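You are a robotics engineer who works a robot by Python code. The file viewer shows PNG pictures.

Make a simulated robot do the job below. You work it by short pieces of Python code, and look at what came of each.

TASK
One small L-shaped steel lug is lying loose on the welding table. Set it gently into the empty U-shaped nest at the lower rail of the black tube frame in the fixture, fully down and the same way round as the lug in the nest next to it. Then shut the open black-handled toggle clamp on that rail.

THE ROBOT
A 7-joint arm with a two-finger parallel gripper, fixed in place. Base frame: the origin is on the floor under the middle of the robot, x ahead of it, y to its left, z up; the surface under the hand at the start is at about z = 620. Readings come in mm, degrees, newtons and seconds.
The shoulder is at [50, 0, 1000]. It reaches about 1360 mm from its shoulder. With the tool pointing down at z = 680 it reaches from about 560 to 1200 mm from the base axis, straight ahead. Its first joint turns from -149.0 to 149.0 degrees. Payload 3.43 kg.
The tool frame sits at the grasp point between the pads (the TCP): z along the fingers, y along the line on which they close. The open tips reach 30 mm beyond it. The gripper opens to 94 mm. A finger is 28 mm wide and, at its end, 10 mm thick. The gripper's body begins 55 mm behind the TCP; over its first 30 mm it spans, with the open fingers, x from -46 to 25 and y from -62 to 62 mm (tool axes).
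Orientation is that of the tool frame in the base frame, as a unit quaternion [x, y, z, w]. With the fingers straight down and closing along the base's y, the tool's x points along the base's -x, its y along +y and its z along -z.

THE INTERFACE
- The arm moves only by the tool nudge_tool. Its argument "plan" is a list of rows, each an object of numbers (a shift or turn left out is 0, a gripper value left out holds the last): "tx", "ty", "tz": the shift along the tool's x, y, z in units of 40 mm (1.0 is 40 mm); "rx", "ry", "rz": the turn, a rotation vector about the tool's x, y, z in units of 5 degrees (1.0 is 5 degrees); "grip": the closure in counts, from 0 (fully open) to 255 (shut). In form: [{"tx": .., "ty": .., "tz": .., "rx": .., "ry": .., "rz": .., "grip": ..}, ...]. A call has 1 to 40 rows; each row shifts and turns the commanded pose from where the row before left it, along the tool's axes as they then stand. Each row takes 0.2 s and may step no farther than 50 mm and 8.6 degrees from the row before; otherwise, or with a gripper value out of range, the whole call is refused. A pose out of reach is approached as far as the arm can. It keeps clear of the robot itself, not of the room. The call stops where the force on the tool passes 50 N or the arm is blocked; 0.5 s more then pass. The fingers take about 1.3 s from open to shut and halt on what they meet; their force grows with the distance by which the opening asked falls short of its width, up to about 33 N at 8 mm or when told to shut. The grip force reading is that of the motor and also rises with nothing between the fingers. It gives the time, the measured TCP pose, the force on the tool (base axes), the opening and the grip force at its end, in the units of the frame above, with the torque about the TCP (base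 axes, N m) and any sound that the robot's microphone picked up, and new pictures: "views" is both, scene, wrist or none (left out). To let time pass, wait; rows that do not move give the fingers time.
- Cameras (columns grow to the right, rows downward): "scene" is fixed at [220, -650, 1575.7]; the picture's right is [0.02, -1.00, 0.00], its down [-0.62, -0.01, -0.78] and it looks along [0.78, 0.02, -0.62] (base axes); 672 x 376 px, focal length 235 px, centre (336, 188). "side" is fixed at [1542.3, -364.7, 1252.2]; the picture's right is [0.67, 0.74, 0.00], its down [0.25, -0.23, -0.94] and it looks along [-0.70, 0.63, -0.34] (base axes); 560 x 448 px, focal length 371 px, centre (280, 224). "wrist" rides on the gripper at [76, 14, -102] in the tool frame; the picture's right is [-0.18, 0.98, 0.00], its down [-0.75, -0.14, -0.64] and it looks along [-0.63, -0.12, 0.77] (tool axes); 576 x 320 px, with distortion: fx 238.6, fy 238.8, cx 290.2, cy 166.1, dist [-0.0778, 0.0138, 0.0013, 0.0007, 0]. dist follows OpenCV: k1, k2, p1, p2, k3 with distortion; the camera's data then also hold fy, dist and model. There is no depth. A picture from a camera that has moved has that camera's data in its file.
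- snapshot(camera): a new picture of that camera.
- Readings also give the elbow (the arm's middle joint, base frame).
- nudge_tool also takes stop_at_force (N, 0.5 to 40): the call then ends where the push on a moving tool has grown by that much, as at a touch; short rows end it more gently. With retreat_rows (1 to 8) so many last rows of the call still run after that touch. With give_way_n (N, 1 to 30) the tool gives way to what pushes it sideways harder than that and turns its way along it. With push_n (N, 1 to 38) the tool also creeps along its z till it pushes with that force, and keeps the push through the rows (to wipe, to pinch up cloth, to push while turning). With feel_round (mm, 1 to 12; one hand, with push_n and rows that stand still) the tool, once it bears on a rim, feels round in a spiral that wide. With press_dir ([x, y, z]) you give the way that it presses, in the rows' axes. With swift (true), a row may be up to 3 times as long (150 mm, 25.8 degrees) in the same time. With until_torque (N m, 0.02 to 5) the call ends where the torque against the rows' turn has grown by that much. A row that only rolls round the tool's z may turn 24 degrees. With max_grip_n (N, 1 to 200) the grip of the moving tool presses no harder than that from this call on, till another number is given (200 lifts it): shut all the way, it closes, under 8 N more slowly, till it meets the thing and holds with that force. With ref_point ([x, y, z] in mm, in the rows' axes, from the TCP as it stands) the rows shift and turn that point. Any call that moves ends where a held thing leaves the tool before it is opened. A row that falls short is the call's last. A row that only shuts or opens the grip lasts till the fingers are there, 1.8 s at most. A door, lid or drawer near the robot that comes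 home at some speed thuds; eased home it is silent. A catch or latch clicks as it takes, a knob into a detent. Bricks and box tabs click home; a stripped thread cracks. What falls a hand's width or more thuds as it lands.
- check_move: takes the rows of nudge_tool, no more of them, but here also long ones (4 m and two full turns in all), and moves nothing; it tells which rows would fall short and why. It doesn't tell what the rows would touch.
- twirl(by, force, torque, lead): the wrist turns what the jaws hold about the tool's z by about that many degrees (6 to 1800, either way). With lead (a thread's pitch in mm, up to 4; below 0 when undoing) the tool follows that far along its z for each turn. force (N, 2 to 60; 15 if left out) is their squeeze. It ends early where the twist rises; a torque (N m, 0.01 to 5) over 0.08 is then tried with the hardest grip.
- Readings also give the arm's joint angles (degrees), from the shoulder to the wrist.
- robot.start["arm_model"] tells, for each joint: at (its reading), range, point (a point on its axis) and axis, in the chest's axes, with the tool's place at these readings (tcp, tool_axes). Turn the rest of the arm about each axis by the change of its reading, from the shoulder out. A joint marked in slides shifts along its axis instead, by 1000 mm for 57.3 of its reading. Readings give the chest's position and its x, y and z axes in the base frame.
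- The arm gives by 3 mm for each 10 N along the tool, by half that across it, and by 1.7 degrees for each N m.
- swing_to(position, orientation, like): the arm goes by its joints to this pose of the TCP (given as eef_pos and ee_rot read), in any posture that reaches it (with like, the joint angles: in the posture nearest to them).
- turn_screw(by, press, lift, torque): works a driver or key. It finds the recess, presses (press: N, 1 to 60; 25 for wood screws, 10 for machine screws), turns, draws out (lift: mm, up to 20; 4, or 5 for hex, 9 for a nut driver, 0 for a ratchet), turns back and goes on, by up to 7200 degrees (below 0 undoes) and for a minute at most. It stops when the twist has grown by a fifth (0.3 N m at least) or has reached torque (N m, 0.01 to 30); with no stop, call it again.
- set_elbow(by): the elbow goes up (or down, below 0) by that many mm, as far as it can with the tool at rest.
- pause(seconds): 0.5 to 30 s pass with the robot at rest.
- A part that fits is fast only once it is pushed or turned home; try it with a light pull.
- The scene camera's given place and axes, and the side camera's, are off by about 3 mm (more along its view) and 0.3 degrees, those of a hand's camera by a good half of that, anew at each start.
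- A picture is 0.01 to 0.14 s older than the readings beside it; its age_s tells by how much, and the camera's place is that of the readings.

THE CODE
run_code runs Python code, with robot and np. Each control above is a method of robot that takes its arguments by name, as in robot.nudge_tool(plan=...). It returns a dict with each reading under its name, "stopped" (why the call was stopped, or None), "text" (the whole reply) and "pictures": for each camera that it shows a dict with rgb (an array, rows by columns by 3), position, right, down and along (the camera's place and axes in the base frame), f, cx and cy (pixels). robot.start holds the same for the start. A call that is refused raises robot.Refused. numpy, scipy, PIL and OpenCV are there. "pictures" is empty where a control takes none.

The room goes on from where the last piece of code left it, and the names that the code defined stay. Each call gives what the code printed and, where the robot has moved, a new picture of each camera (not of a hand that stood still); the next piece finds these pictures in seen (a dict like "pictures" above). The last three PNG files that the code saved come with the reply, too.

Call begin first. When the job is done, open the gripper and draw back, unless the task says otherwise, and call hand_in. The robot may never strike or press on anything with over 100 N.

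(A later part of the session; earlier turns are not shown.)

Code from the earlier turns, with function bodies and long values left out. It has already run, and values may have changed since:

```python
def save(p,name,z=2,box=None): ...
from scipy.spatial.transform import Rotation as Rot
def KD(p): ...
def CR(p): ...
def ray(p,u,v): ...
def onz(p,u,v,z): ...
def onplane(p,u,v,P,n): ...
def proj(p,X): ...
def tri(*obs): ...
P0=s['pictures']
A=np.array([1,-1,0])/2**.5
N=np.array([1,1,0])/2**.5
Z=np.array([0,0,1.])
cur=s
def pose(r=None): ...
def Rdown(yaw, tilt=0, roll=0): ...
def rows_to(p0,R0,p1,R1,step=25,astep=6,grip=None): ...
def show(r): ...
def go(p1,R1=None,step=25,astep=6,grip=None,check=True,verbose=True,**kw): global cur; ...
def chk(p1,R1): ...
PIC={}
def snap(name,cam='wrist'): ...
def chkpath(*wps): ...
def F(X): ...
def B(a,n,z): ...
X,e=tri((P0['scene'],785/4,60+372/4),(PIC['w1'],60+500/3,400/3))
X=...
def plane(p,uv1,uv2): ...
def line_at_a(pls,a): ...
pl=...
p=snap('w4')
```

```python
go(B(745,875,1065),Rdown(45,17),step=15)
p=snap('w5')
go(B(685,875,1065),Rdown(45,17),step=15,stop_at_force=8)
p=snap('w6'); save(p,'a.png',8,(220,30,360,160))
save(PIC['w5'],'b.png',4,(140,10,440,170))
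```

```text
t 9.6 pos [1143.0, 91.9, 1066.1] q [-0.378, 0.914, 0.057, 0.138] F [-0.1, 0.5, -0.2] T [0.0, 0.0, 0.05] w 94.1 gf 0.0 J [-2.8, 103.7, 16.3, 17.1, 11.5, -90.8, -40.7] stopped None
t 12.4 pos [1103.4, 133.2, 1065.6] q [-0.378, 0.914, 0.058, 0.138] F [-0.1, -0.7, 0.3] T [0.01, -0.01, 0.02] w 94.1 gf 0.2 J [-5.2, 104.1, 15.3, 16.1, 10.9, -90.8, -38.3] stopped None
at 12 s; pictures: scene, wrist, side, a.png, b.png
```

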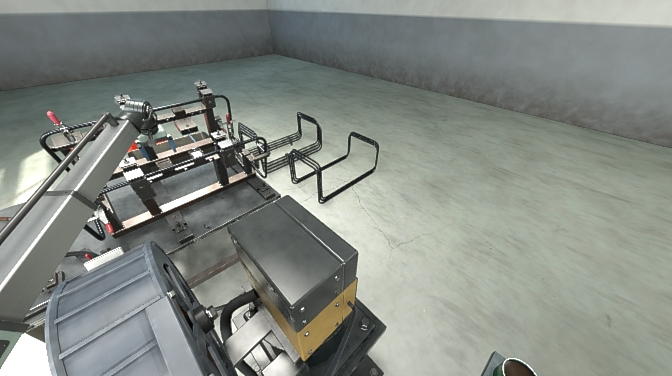

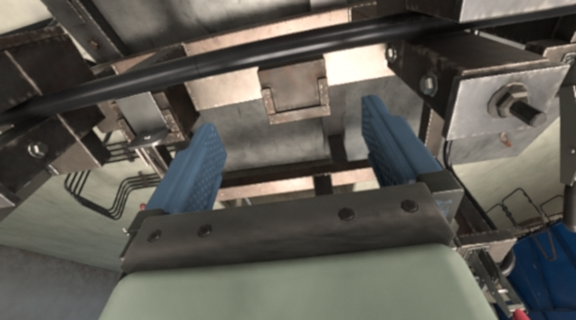

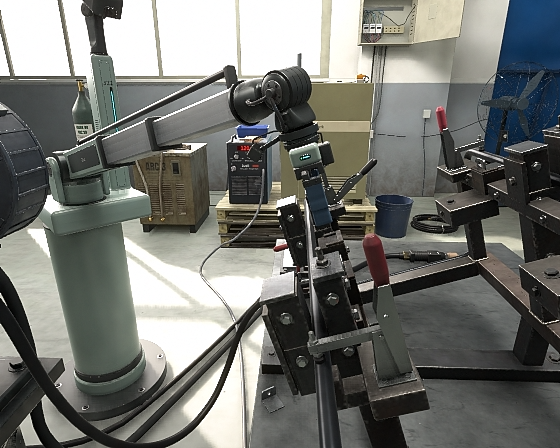

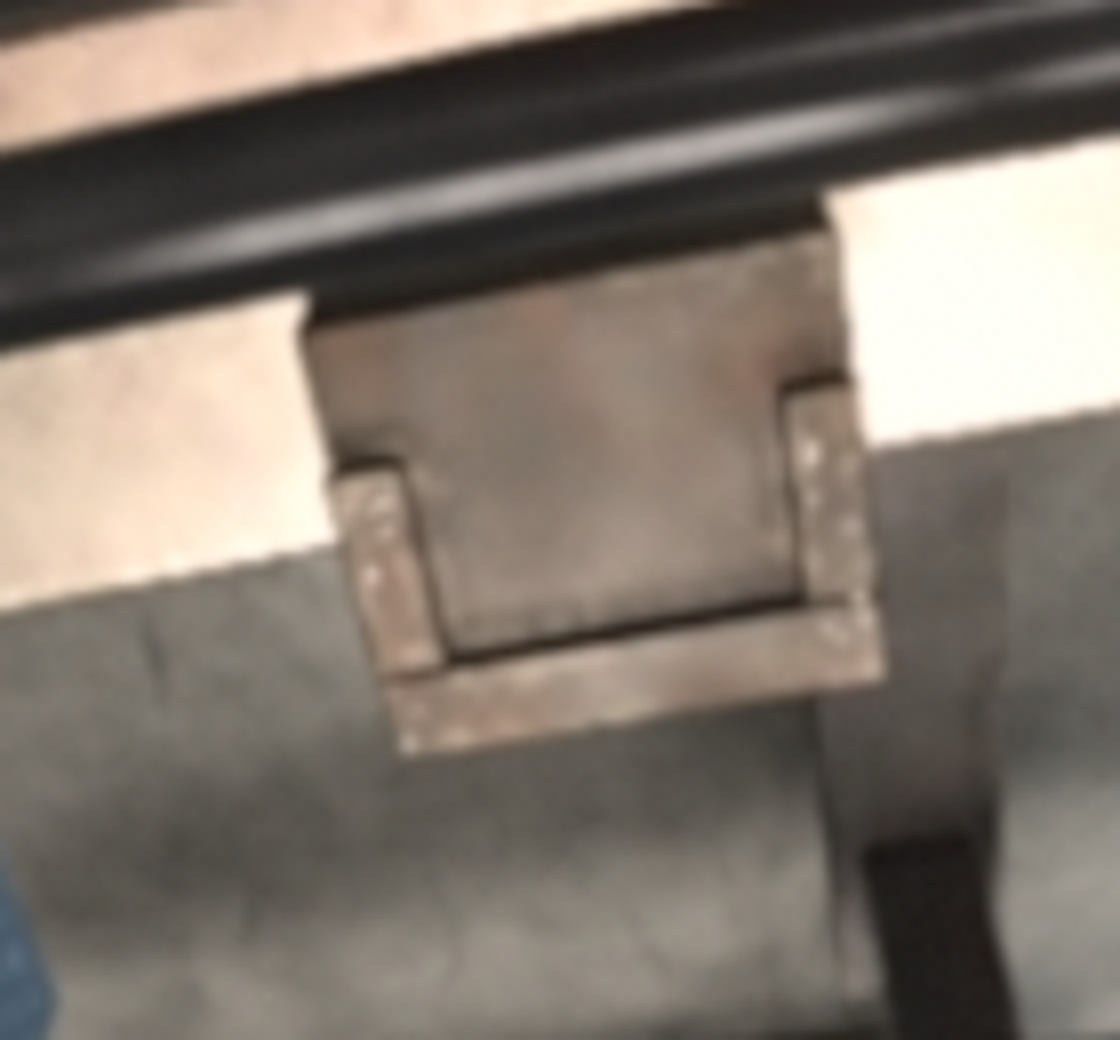

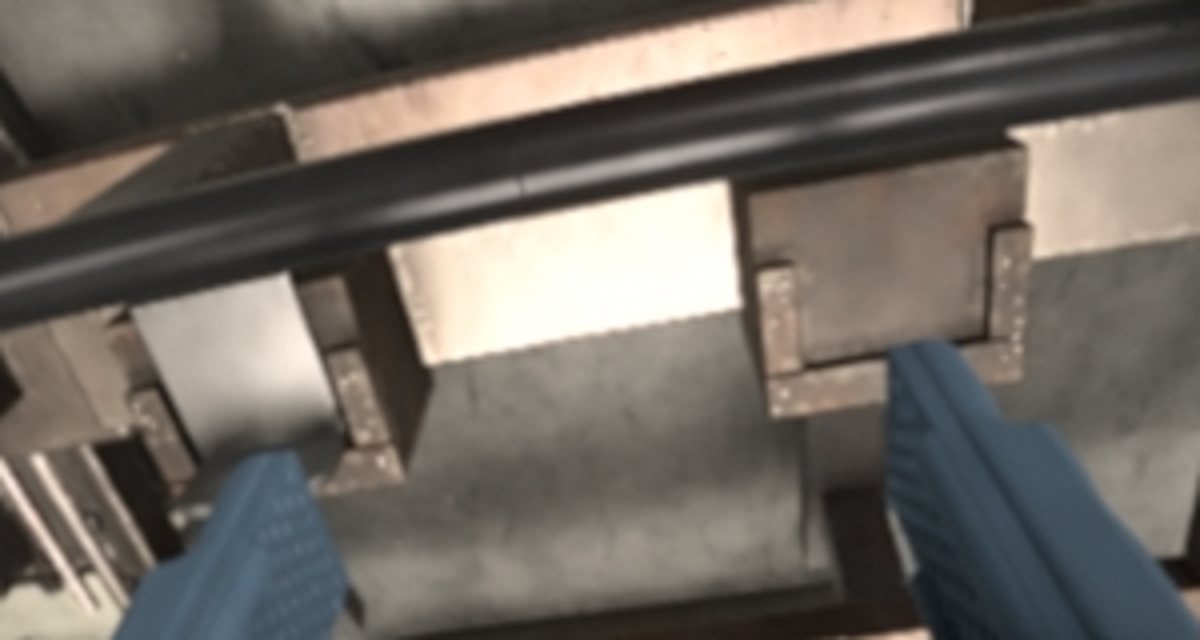

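```python
save(PIC['w4'],'a.png',8,(370,10,500,120))
save(PIC['w5'],'b.png',8,(300,20,430,130))
save(PIC['w6'],'c.png',8,(90,60,220,170))
```

```text
at 12 s; pictures: a.png, b.png, c.png
```

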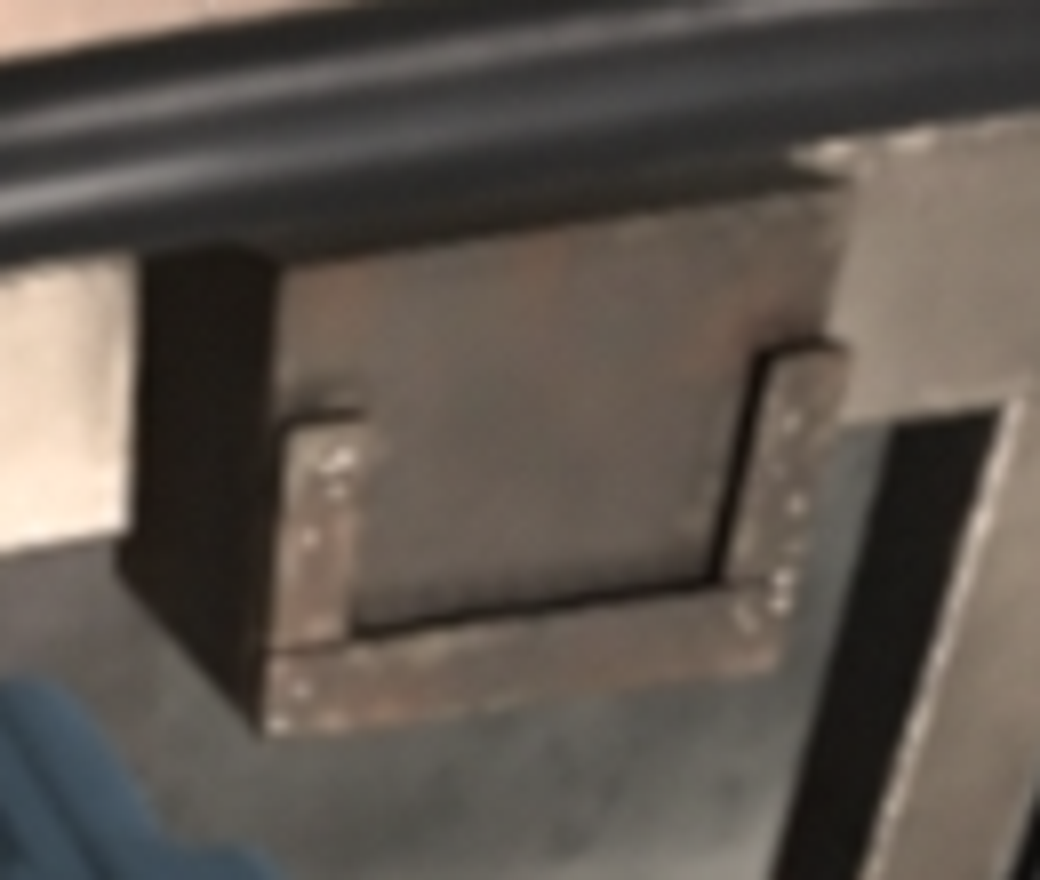

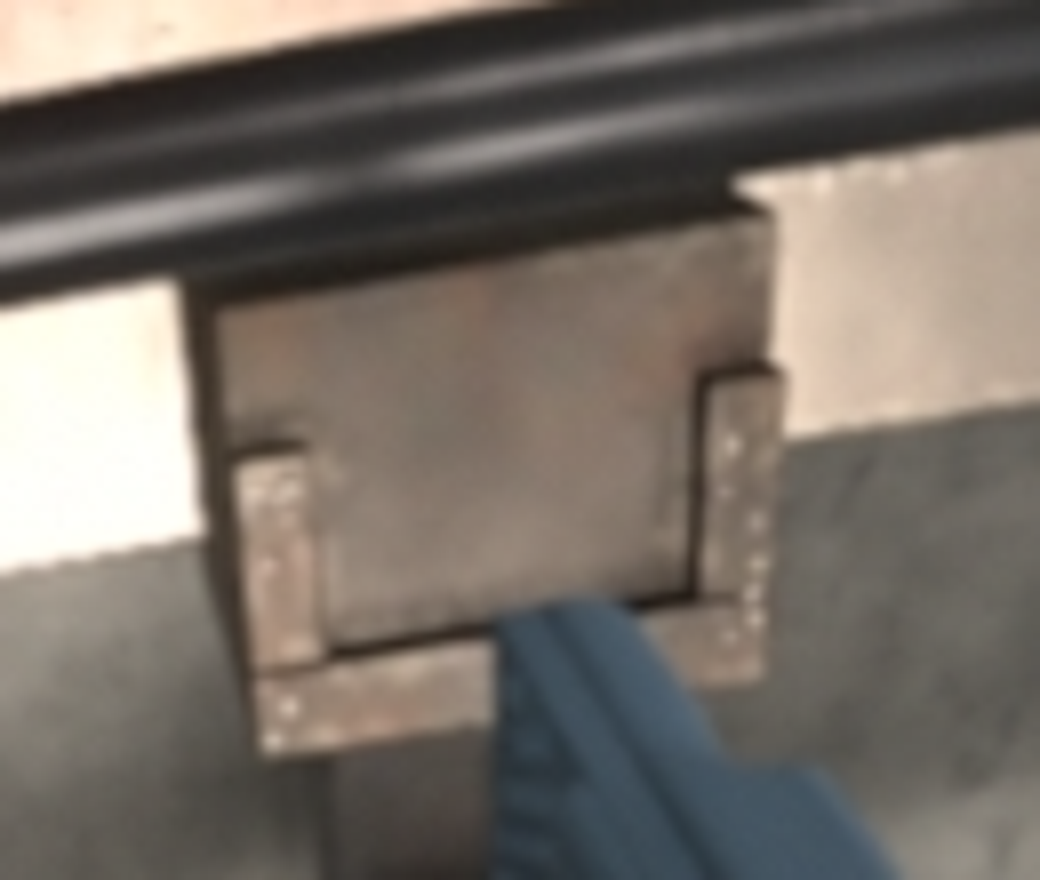

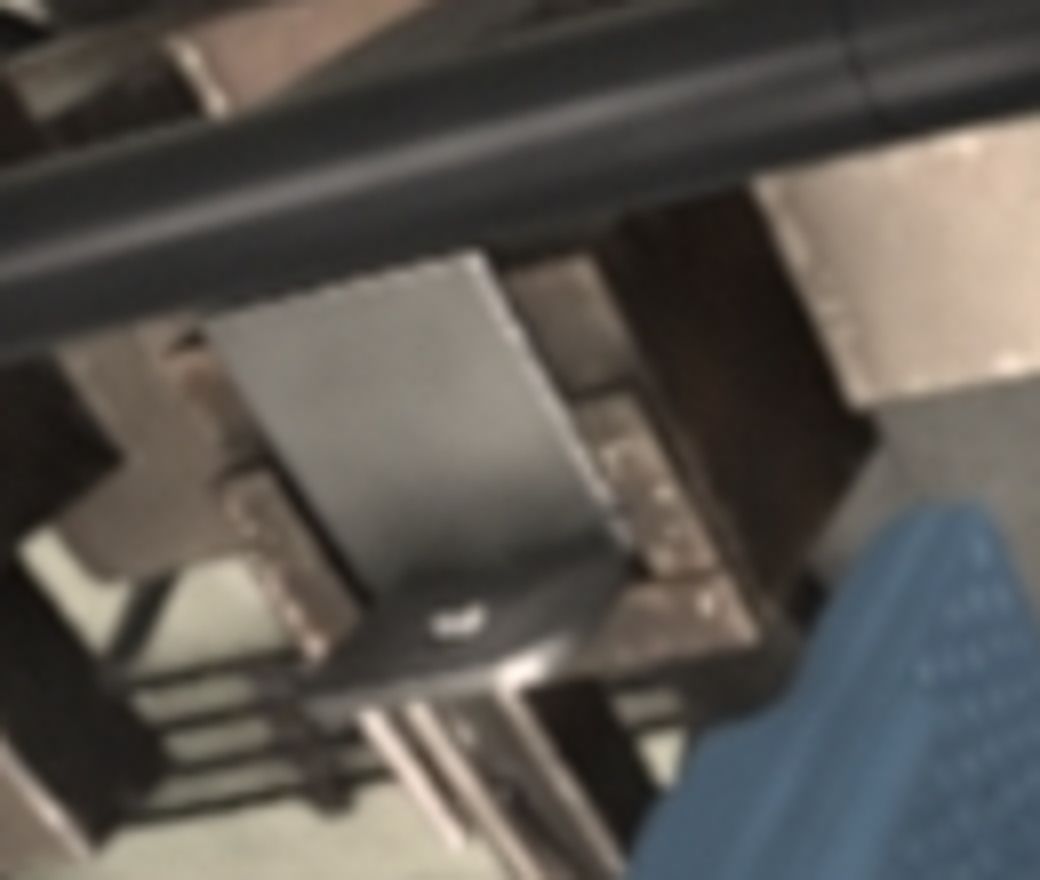

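```python
def px(U,V,z,x0,y0): return (U/z+x0-0.5,V/z+y0-0.5)
obs={
'w6':((8,220,30),dict(P1=(333,476),P2=(398,466),P3=(445,668),P4=(808,604),P5=(787,395),P6=(850,385),P7=(887,678),P8=(403,757),P9=(303,330),P10=(830,228))),
'w5':((8,300,20),dict(P1=(235,462),P2=(303,453),P3=(327,663),P4=(698,601),P5=(708,382),P6=(783,372),P7=(763,680),P8=(263,757),P9=(216,315),P10=(772,212))),
'w4':((8,370,10),dict(P1=(289,430),P2=(364,421),P3=(348,641),P4=(724,586),P5=(770,358),P6=(852,347),P7=(775,668),P8=(266,738),P9=(280,268),P10=(855,183))),
}
NP={}
for k in obs['w6'][1]:
    X,e=tri(*[(PIC[n],*px(*o[1][k],*o[0])) for n,o in obs.items()]);NP[k]=X;print(k,F(X),e)
print('lug')
o4=(6,190,20);o6=(8,90,60);o5=(4,140,10)
for k,a,b,c in [('FL',(303,302),(205,323),(131,311)),('FR',(563,249),(482,251),(289,272)),('hole',(480,563),(458,621),None),('nest BR',(695,586),(757,640),(403,479)),('nest wall FR out',(656,372),(632,394),(357,346)),('top R',(578,598),(515,680),None)]:
    ob=[(PIC['w4'],*px(*a,*o4)),(PIC['w6'],*px(*b,*o6))]+([(PIC['w5'],*px(*c,*o5))] if c else [])
    X,e=tri(*ob);print(k,F(X),e)
```

```text
P1 [710.58 895.37 977.11] [[0.3, 0.6], [-0.5, -0.8], [0.3, 0.2]]
P2 [703.65 895.08 977.91] [[0.2, 0.7], [-0.3, -0.9], [0.2, 0.2]]
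P3 [703.44 915.5  986.73] [[0.4, 0.5], [-0.8, -0.9], [0.4, 0.4]]
P4 [663.79 916.29 985.71] [[0.4, 0.5], [-0.6, -0.8], [0.4, 0.2]]
P5 [663.27 895.41 977.22] [[0.3, 0.4], [-0.6, -0.7], [0.4, 0.3]]
P6 [657.06 893.69 979.69] [[0.4, 0.4], [-0.8, -0.7], [0.5, 0.3]]
P7 [656.28 925.84 989.15] [[0.3, 0.6], [-0.5, -0.9], [0.3, 0.3]]
P8 [710.81 925.53 989.05] [[0.3, 0.4], [-0.5, -0.9], [0.3, 0.5]]
P9 [710.62 883.85 968.04] [[0.4, 0.6], [-0.6, -1.4], [0.3, 0.8]]
P10 [657.01 882.18 970.32] [[0.4, 0.5], [-0.7, -0.7], [0.5, 0.2]]
lug
FL [840.91 879.01 971.11] [[0.2, 0.7], [0.1, 0.3], [-0.4, -1.1]]
FR [805.31 879.09 970.21] [[0.4, 0.2], [0.5, 0.4], [-0.8, -0.6]]
hole [824.69 910.23 992.14] [[-0.0, -0.1], [0.0, 0.1]]
nest BR [795.68 925.53 989.01] [[0.2, 0.4], [0.2, 0.2], [-0.4, -0.5]]
nest wall FR out [796.08 895.6  977.33] [[0.3, 0.3], [0.3, -0.0], [-0.5, -0.3]]
top R [ 810.44  906.66 1006.1 ] [[0.1, 0.2], [-0.1, -0.2]]
at 12 s; pictures: none, as the robot has not moved
```

```python
go(B(720,850,1110),Rdown(45,17),step=20)
p=snap('w7')
go(B(720,730,1090),Rdown(45,0),step=25)
p=snap('w8'); save(p,'a.png',2.5)
```

```text
t 13.6 pos [1109.6, 92.4, 1109.9] q [-0.38, 0.913, 0.055, 0.136] F [0.3, -0.6, 0.3] T [0.03, 0.0, 0.01] w 94.1 gf 0.1 J [-2.9, 106.5, 15.7, 16.5, 11.1, -93.6, -40.1] stopped None
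t 15.0 pos [1023.8, 8.1, 1089.6] q [-0.383, 0.924, -0.001, -0.001] F [0.4, -0.4, -0.7] T [-0.03, 0.02, 0.01] w 94.1 gf 0.0 J [-0.5, 106.5, 14.4, 15.2, -0.1, -106.6, -44.5] stopped None
at 15 s; pictures: scene, wrist, side, a.png
```

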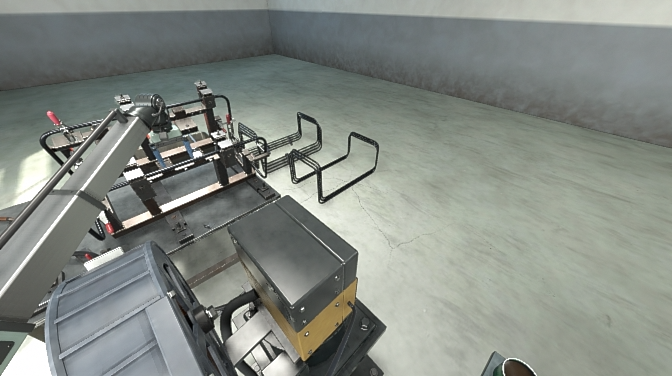

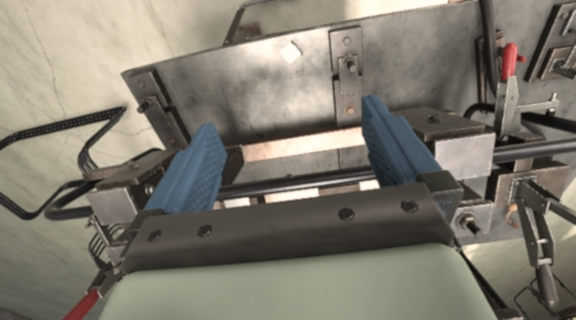

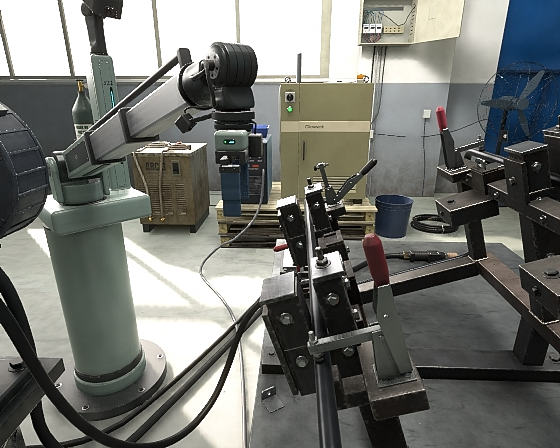

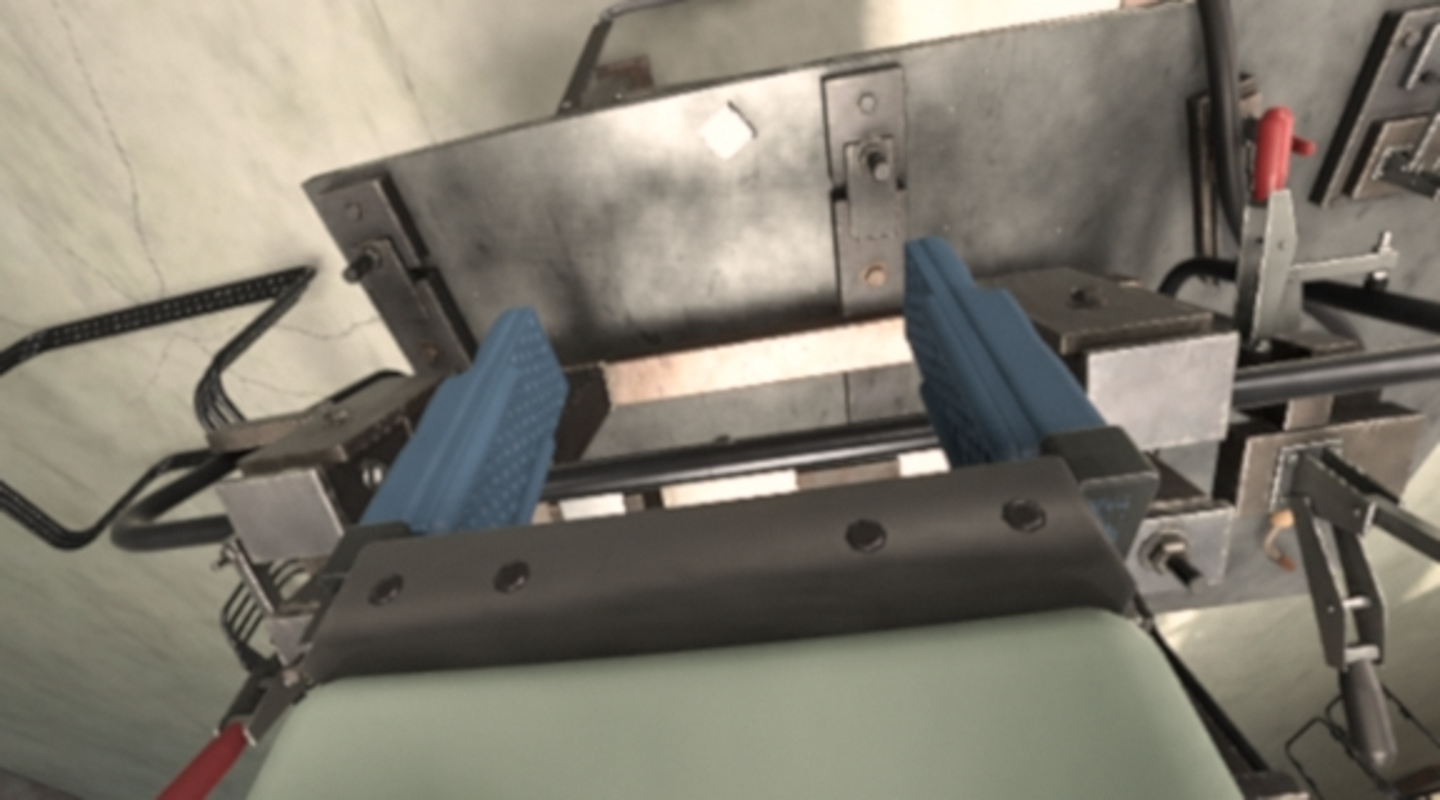

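```python
print(F(onz(PIC['w8'],727/2.5,130/2.5,623)))
chk(B(725,735,780),Rdown(45,0))
go(B(725,735,900),Rdown(45,0),step=25)
p=snap('w9')
go(B(725,745,760),Rdown(45,0),step=20)
p=snap('w10'); save(p,'a.png',6,(210,10,390,160))
```

```text
[730.58 792.34 623.  ]
every row is in reach
t 17.1 pos [1032.8, 6.1, 900.7] q [-0.383, 0.924, -0.001, -0.002] F [-0.5, 0.5, 0.1] T [-0.01, -0.02, -0.01] w 94.1 gf 0.0 J [-0.4, 95.8, 13.6, 14.4, -0.1, -95.9, -44.6] stopped None
t 19.1 pos [1041.6, 15.2, 758.8] q [-0.382, 0.924, 0.004, 0.0] F [0.7, -0.1, -0.4] T [0.01, 0.03, 0.0] w 94.1 gf 0.0 J [-0.8, 87.6, 13.8, 14.5, 0.4, -87.8, -44.3] stopped None
at 19 s; pictures: scene, wrist, side, a.png
```

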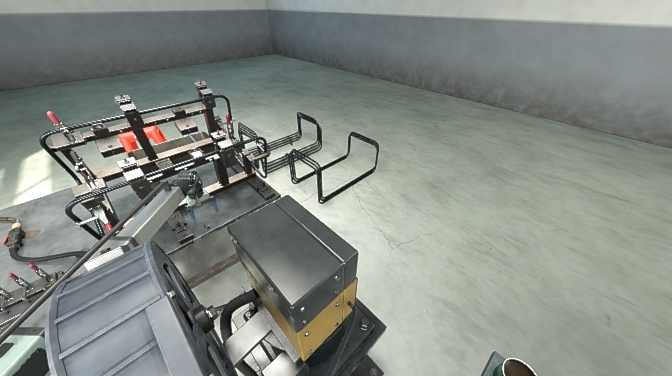

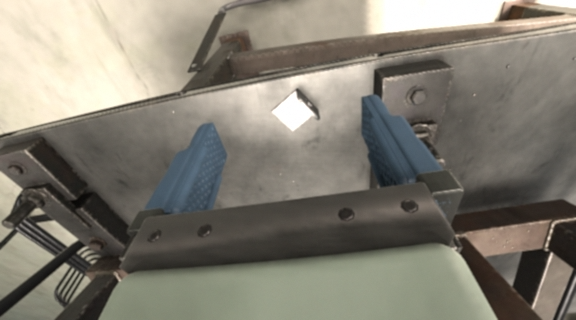

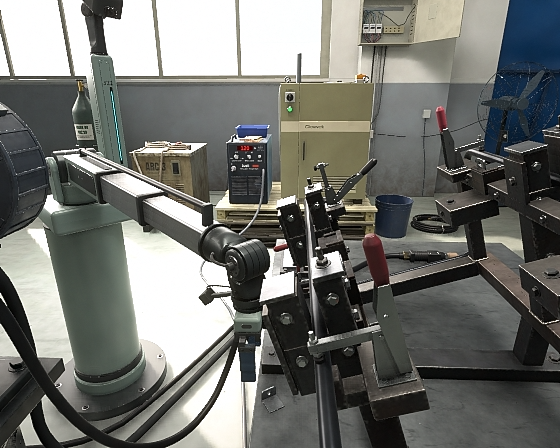

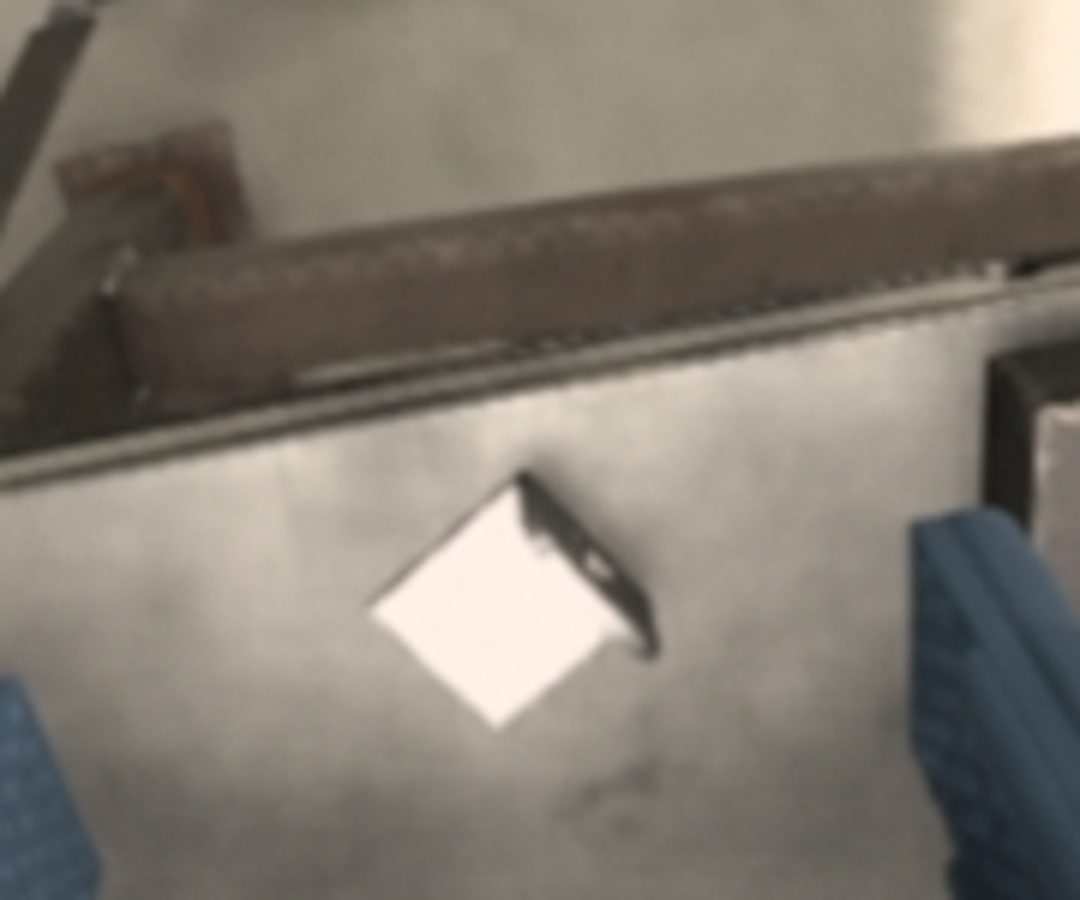

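```python
o=(6,210,10)
c=[onz(PIC['w10'],*px(*uv,*o),623) for uv in [(368,610),(497,731),(520,482)]]
for x in c: print(x,F(x))
print(np.linalg.norm(c[0]-c[1]),np.degrees(np.arctan2(*(c[1]-c[0])[[1,0]])),np.linalg.norm(c[0]-c[2]),np.degrees(np.arctan2(*(c[0]-c[2])[[1,0]])))
go([1060,20,720],Rdown(90,0),step=15)
p=snap('w11'); save(p,'a.png',8,(220,30,360,160))
```

```text
[1090.27   21.81  623.  ] [755.52 786.36 623.  ]
[1098.34   56.08  623.  ] [736.99 816.3  623.  ]
[1054.76   30.74  623.  ] [724.1  767.56 623.  ]
35.212282957005996 76.75230285058903 36.61722768579148 -14.116202838968077
t 21.2 pos [1059.7, 21.2, 719.4] q [-0.707, 0.708, 0.001, 0.001] F [0.3, -0.3, 0.6] T [-0.01, 0.0, 0.0] w 94.1 gf 0.1 J [-1.2, 85.5, 14.4, 15.0, 0.1, -85.5, -88.7] stopped None
at 21 s; pictures: scene, wrist, side, a.png
```

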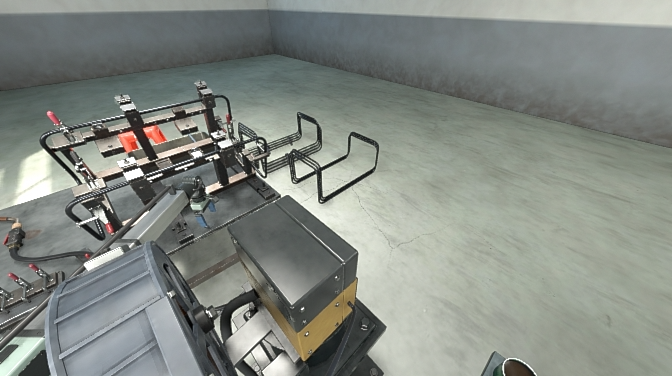

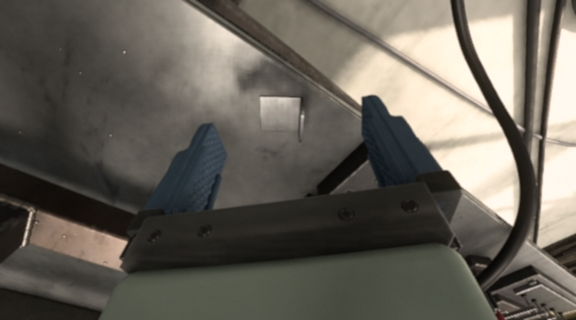

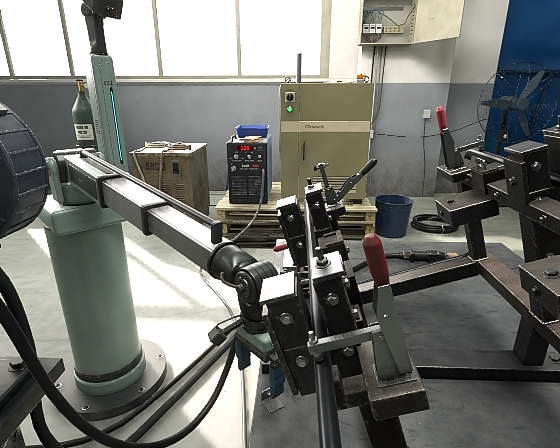

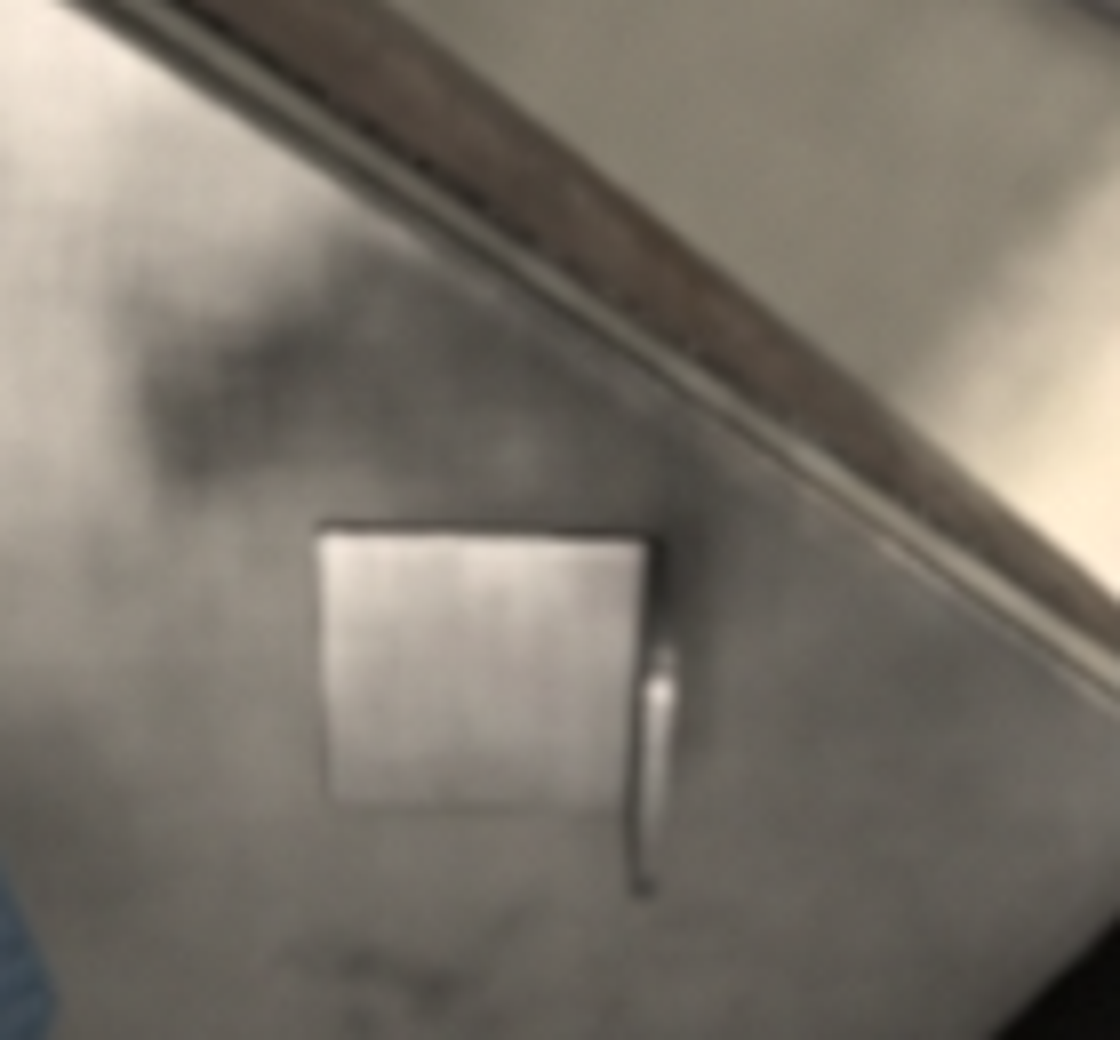

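```python
go([1072,35,700],Rdown(135,0),step=15)
p=snap('w12'); save(p,'a.png',8,(220,30,360,160))
go([1060,40,700],Rdown(60,0),step=15,verbose=False)
go([1060,45,700],Rdown(-14,0),step=15)
p=snap('w13'); save(p,'b.png',8,(220,30,360,160))
go([1058,42,700],Rdown(76,0),step=15)
p=snap('w14'); save(p,'c.png',8,(220,30,360,160))
```

```text
t 23.1 pos [1074.3, 34.5, 701.6] q [0.924, -0.381, 0.002, 0.001] F [0.1, -0.1, 0.1] T [0.01, 0.03, -0.02] w 94.1 gf 0.0 J [-2.0, 84.5, 14.8, 15.4, -0.2, -84.2, -133.1] stopped None
t 29.0 pos [1060.1, 44.1, 700.6] q [0.121, 0.993, 0.0, 0.002] F [0.5, 0.3, 0.7] T [-0.01, -0.02, -0.02] w 94.1 gf 0.1 J [-2.5, 84.4, 14.5, 15.1, 0.0, -84.3, 16.3] stopped None
t 32.3 pos [1058.2, 41.9, 700.4] q [-0.617, 0.787, 0.002, 0.001] F [-0.8, -0.3, 0.3] T [-0.02, -0.01, 0.0] w 94.1 gf 0.0 J [-2.3, 84.4, 14.5, 15.0, 0.2, -84.5, -73.8] stopped None
at 32 s; pictures: scene, wrist, side, a.png, b.png, c.png
```

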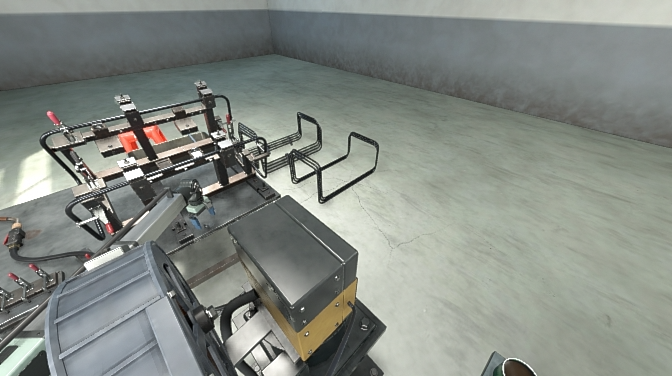

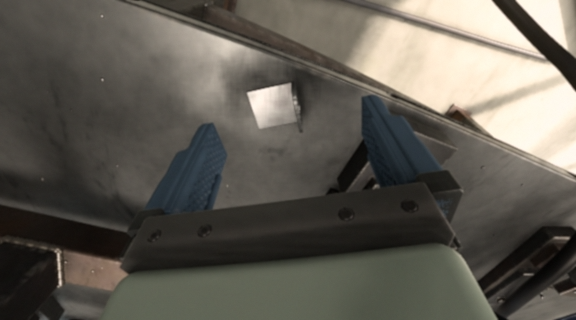

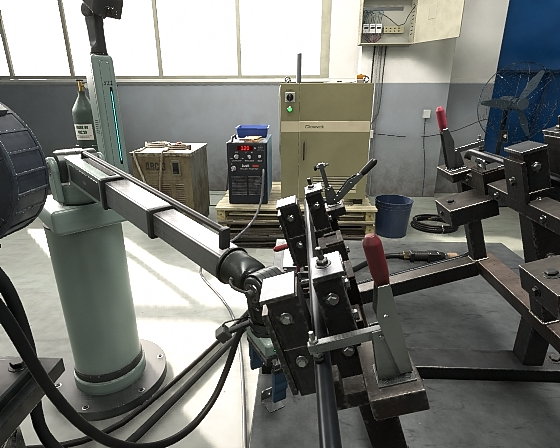

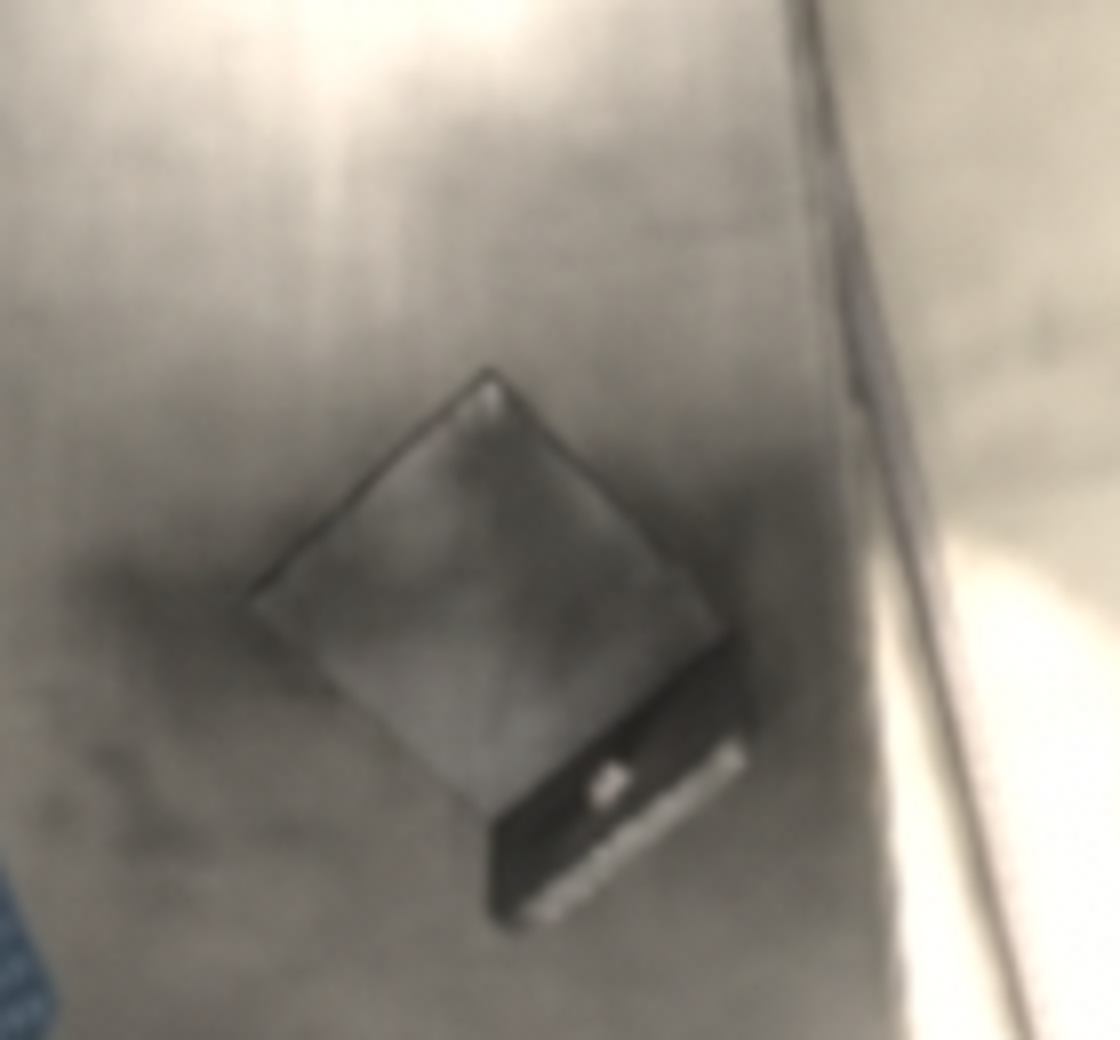

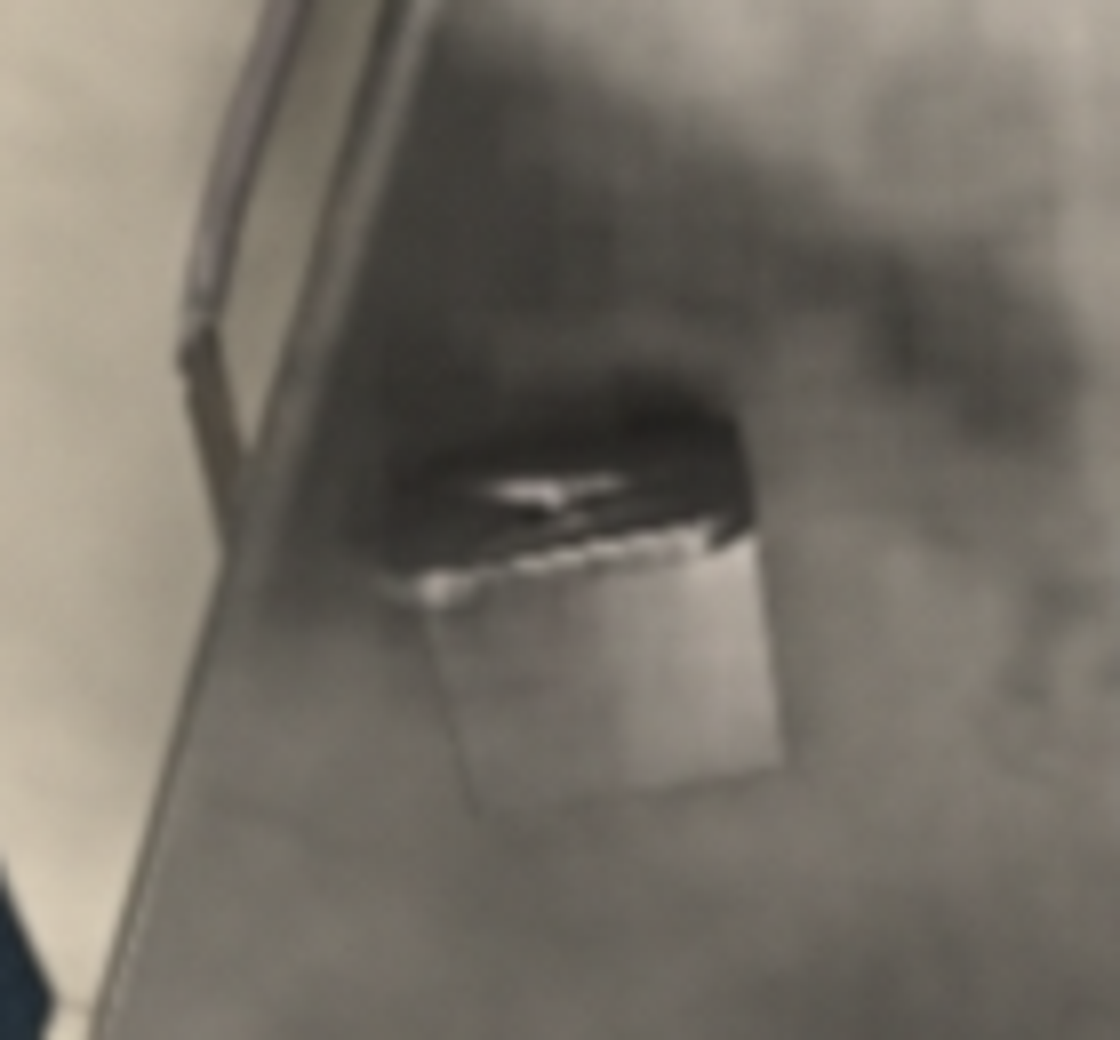

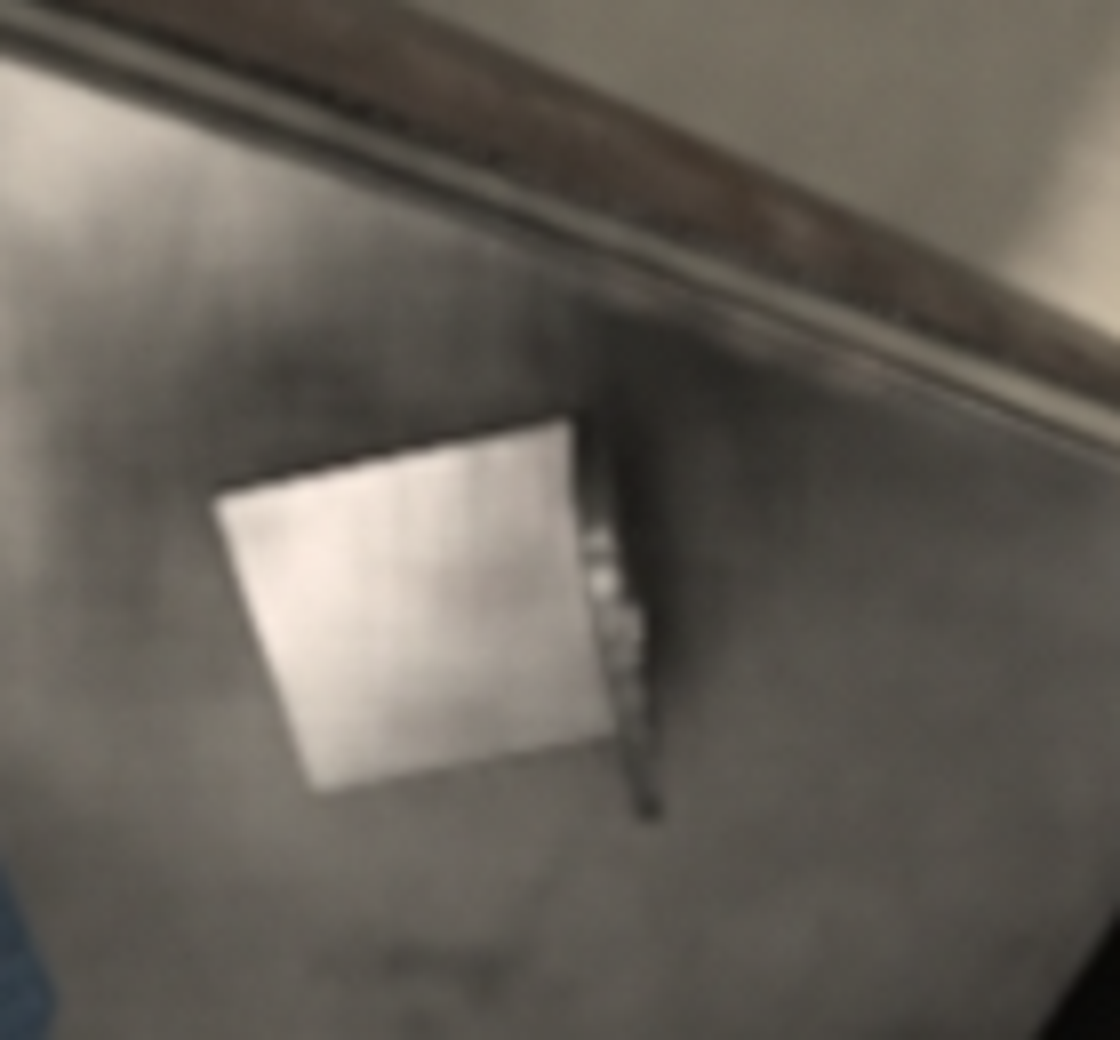

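```python
print(F(onz(PIC['w10'],381,76,640)),F(onz(PIC['w10'],416,96,645)))
go([1035,35,700],Rdown(10,10),step=15,verbose=False)
go([1030,40,675],Rdown(-5,22),step=10,stop_at_force=5)
p=snap('w15'); save(p,'a.png',8,(220,50,360,180))
```

```text
[642.72 761.35 640.  ] [609.08 785.06 645.  ]
t 36.4 pos [1029.8, 40.0, 675.5] q [0.039, 0.98, -0.008, 0.193] F [-0.5, 0.5, 0.8] T [-0.02, 0.0, 0.02] w 94.1 gf 0.0 J [-2.8, 81.3, 11.7, 12.2, -3.5, -59.3, 8.6] stopped None
at 36 s; pictures: scene, wrist, side, a.png
```

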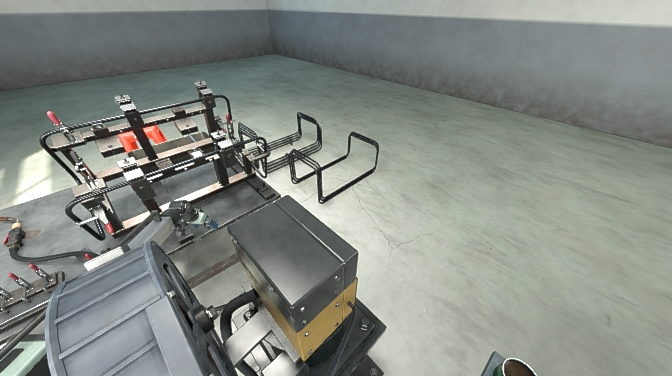

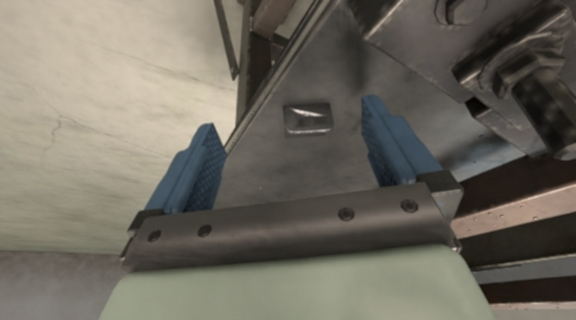

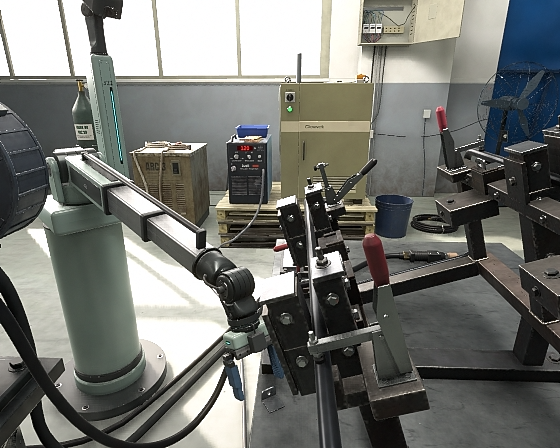

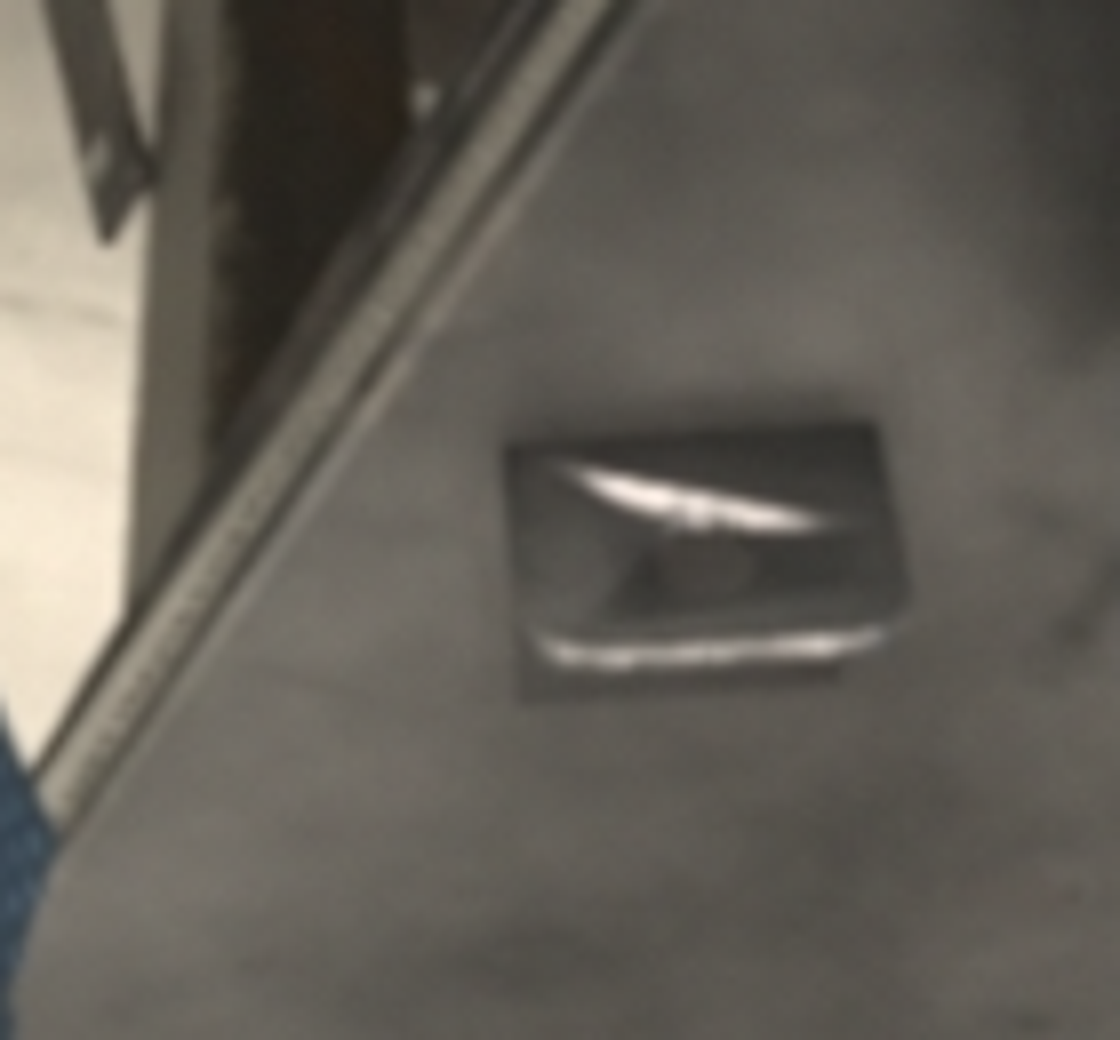

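```python
from scipy.optimize import least_squares
def corr(p,c):
    q=dict(p); M=CR(p)
    q['position']=np.array(p['position'])+M.T@np.array(c[:3])
    M2=Rot.from_rotvec(np.radians(c[3:6])).as_matrix()@M
    q['right'],q['down'],q['along']=M2
    return q
o8=(8,220,30)
LO={'w10':((6,210,10),dict(TR=(368,610),TL=(497,731),IR=(520,482))),
'w11':(o8,dict(TR=(317,534),TL=(333,806),IR=(645,541))),
'w12':(o8,dict(TR=(490,378),TL=(250,603),IR=(722,632),IL=(492,822))),
'w13':(o8,dict(TR=(478,820),TL=(783,765))),
'w14':(o8,dict(TR=(213,499),TL=(315,796),IR=(572,420),IL=(614,732))),
'w15':((8,220,50),dict(OR=(503,444),OL=(876,420),TR=(525,705),TL=(840,683)))}
def lugpts(L,W,t): return dict(TR=(L,-W/2,t),TL=(L,W/2,t),IR=(t,-W/2,t),IL=(t,W/2,t),OR=(0,-W/2,0),OL=(0,W/2,0))
def res(x,prior=True):
    R=Rot.from_euler('z',x[3],degrees=True);pts=lugpts(*x[4:7]);c=x[7:13];r=[]
    for n,(o,d) in LO.items():
        q=corr(PIC[n],c)
        for k,uv in d.items(): r+=list((proj(q,x[:3]+R.apply(pts[k]))[0]-px(*uv,*o))/0.5)
    if prior: r+=list(c[:3]/1.5)+list(c[3:]/0.2)+[(x[6]-3)/0.5]
    return np.array(r)
x0=np.array([1056,48,620,-14,40,36,3,0,0,0,0,0,0.])
f=least_squares(res,x0);print(f.x,np.sqrt(np.diag(np.linalg.inv(f.jac.T@f.jac))));print(res(f.x,False)*0.5)
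LX=f.x.copy();CC=f.x[7:13].copy()
X,e=tri((corr(PIC['w12'],CC),*px(640,835,*o8)),(corr(PIC['w15'],CC),*px(715,655,8,220,50)),(corr(PIC['w13'],CC),*px(570,562,*o8)));print(X,e)
```

```text
[1053.42   48.65  617.74  -12.74   38.89   35.16    2.44    1.37   -1.09
   -3.79   -0.15   -0.15    0.1 ] [0.29 0.18 0.87 0.3  0.34 0.31 0.27 0.56 0.86 1.32 0.15 0.15 0.19]
[ 0.84 -0.21  0.51 -0.67 -0.22 -0.24 -0.08  1.08 -0.58  0.38 -0.89  1.47
  0.62 -0.21  0.35  0.1   1.55 -0.29  0.25  0.15 -0.72 -0.25 -0.05 -0.2
 -0.88 -0.32 -1.47 -0.66 -1.53  0.5   1.25  0.05  0.42 -0.16  0.39 -0.17
  0.18 -0.32  0.29 -0.22]
[1054.47   47.98  642.35] [[-1.8, 1.0], [-0.0, -0.8], [-2.2, 0.3]]
at 36 s; pictures: none, as the robot has not moved
```

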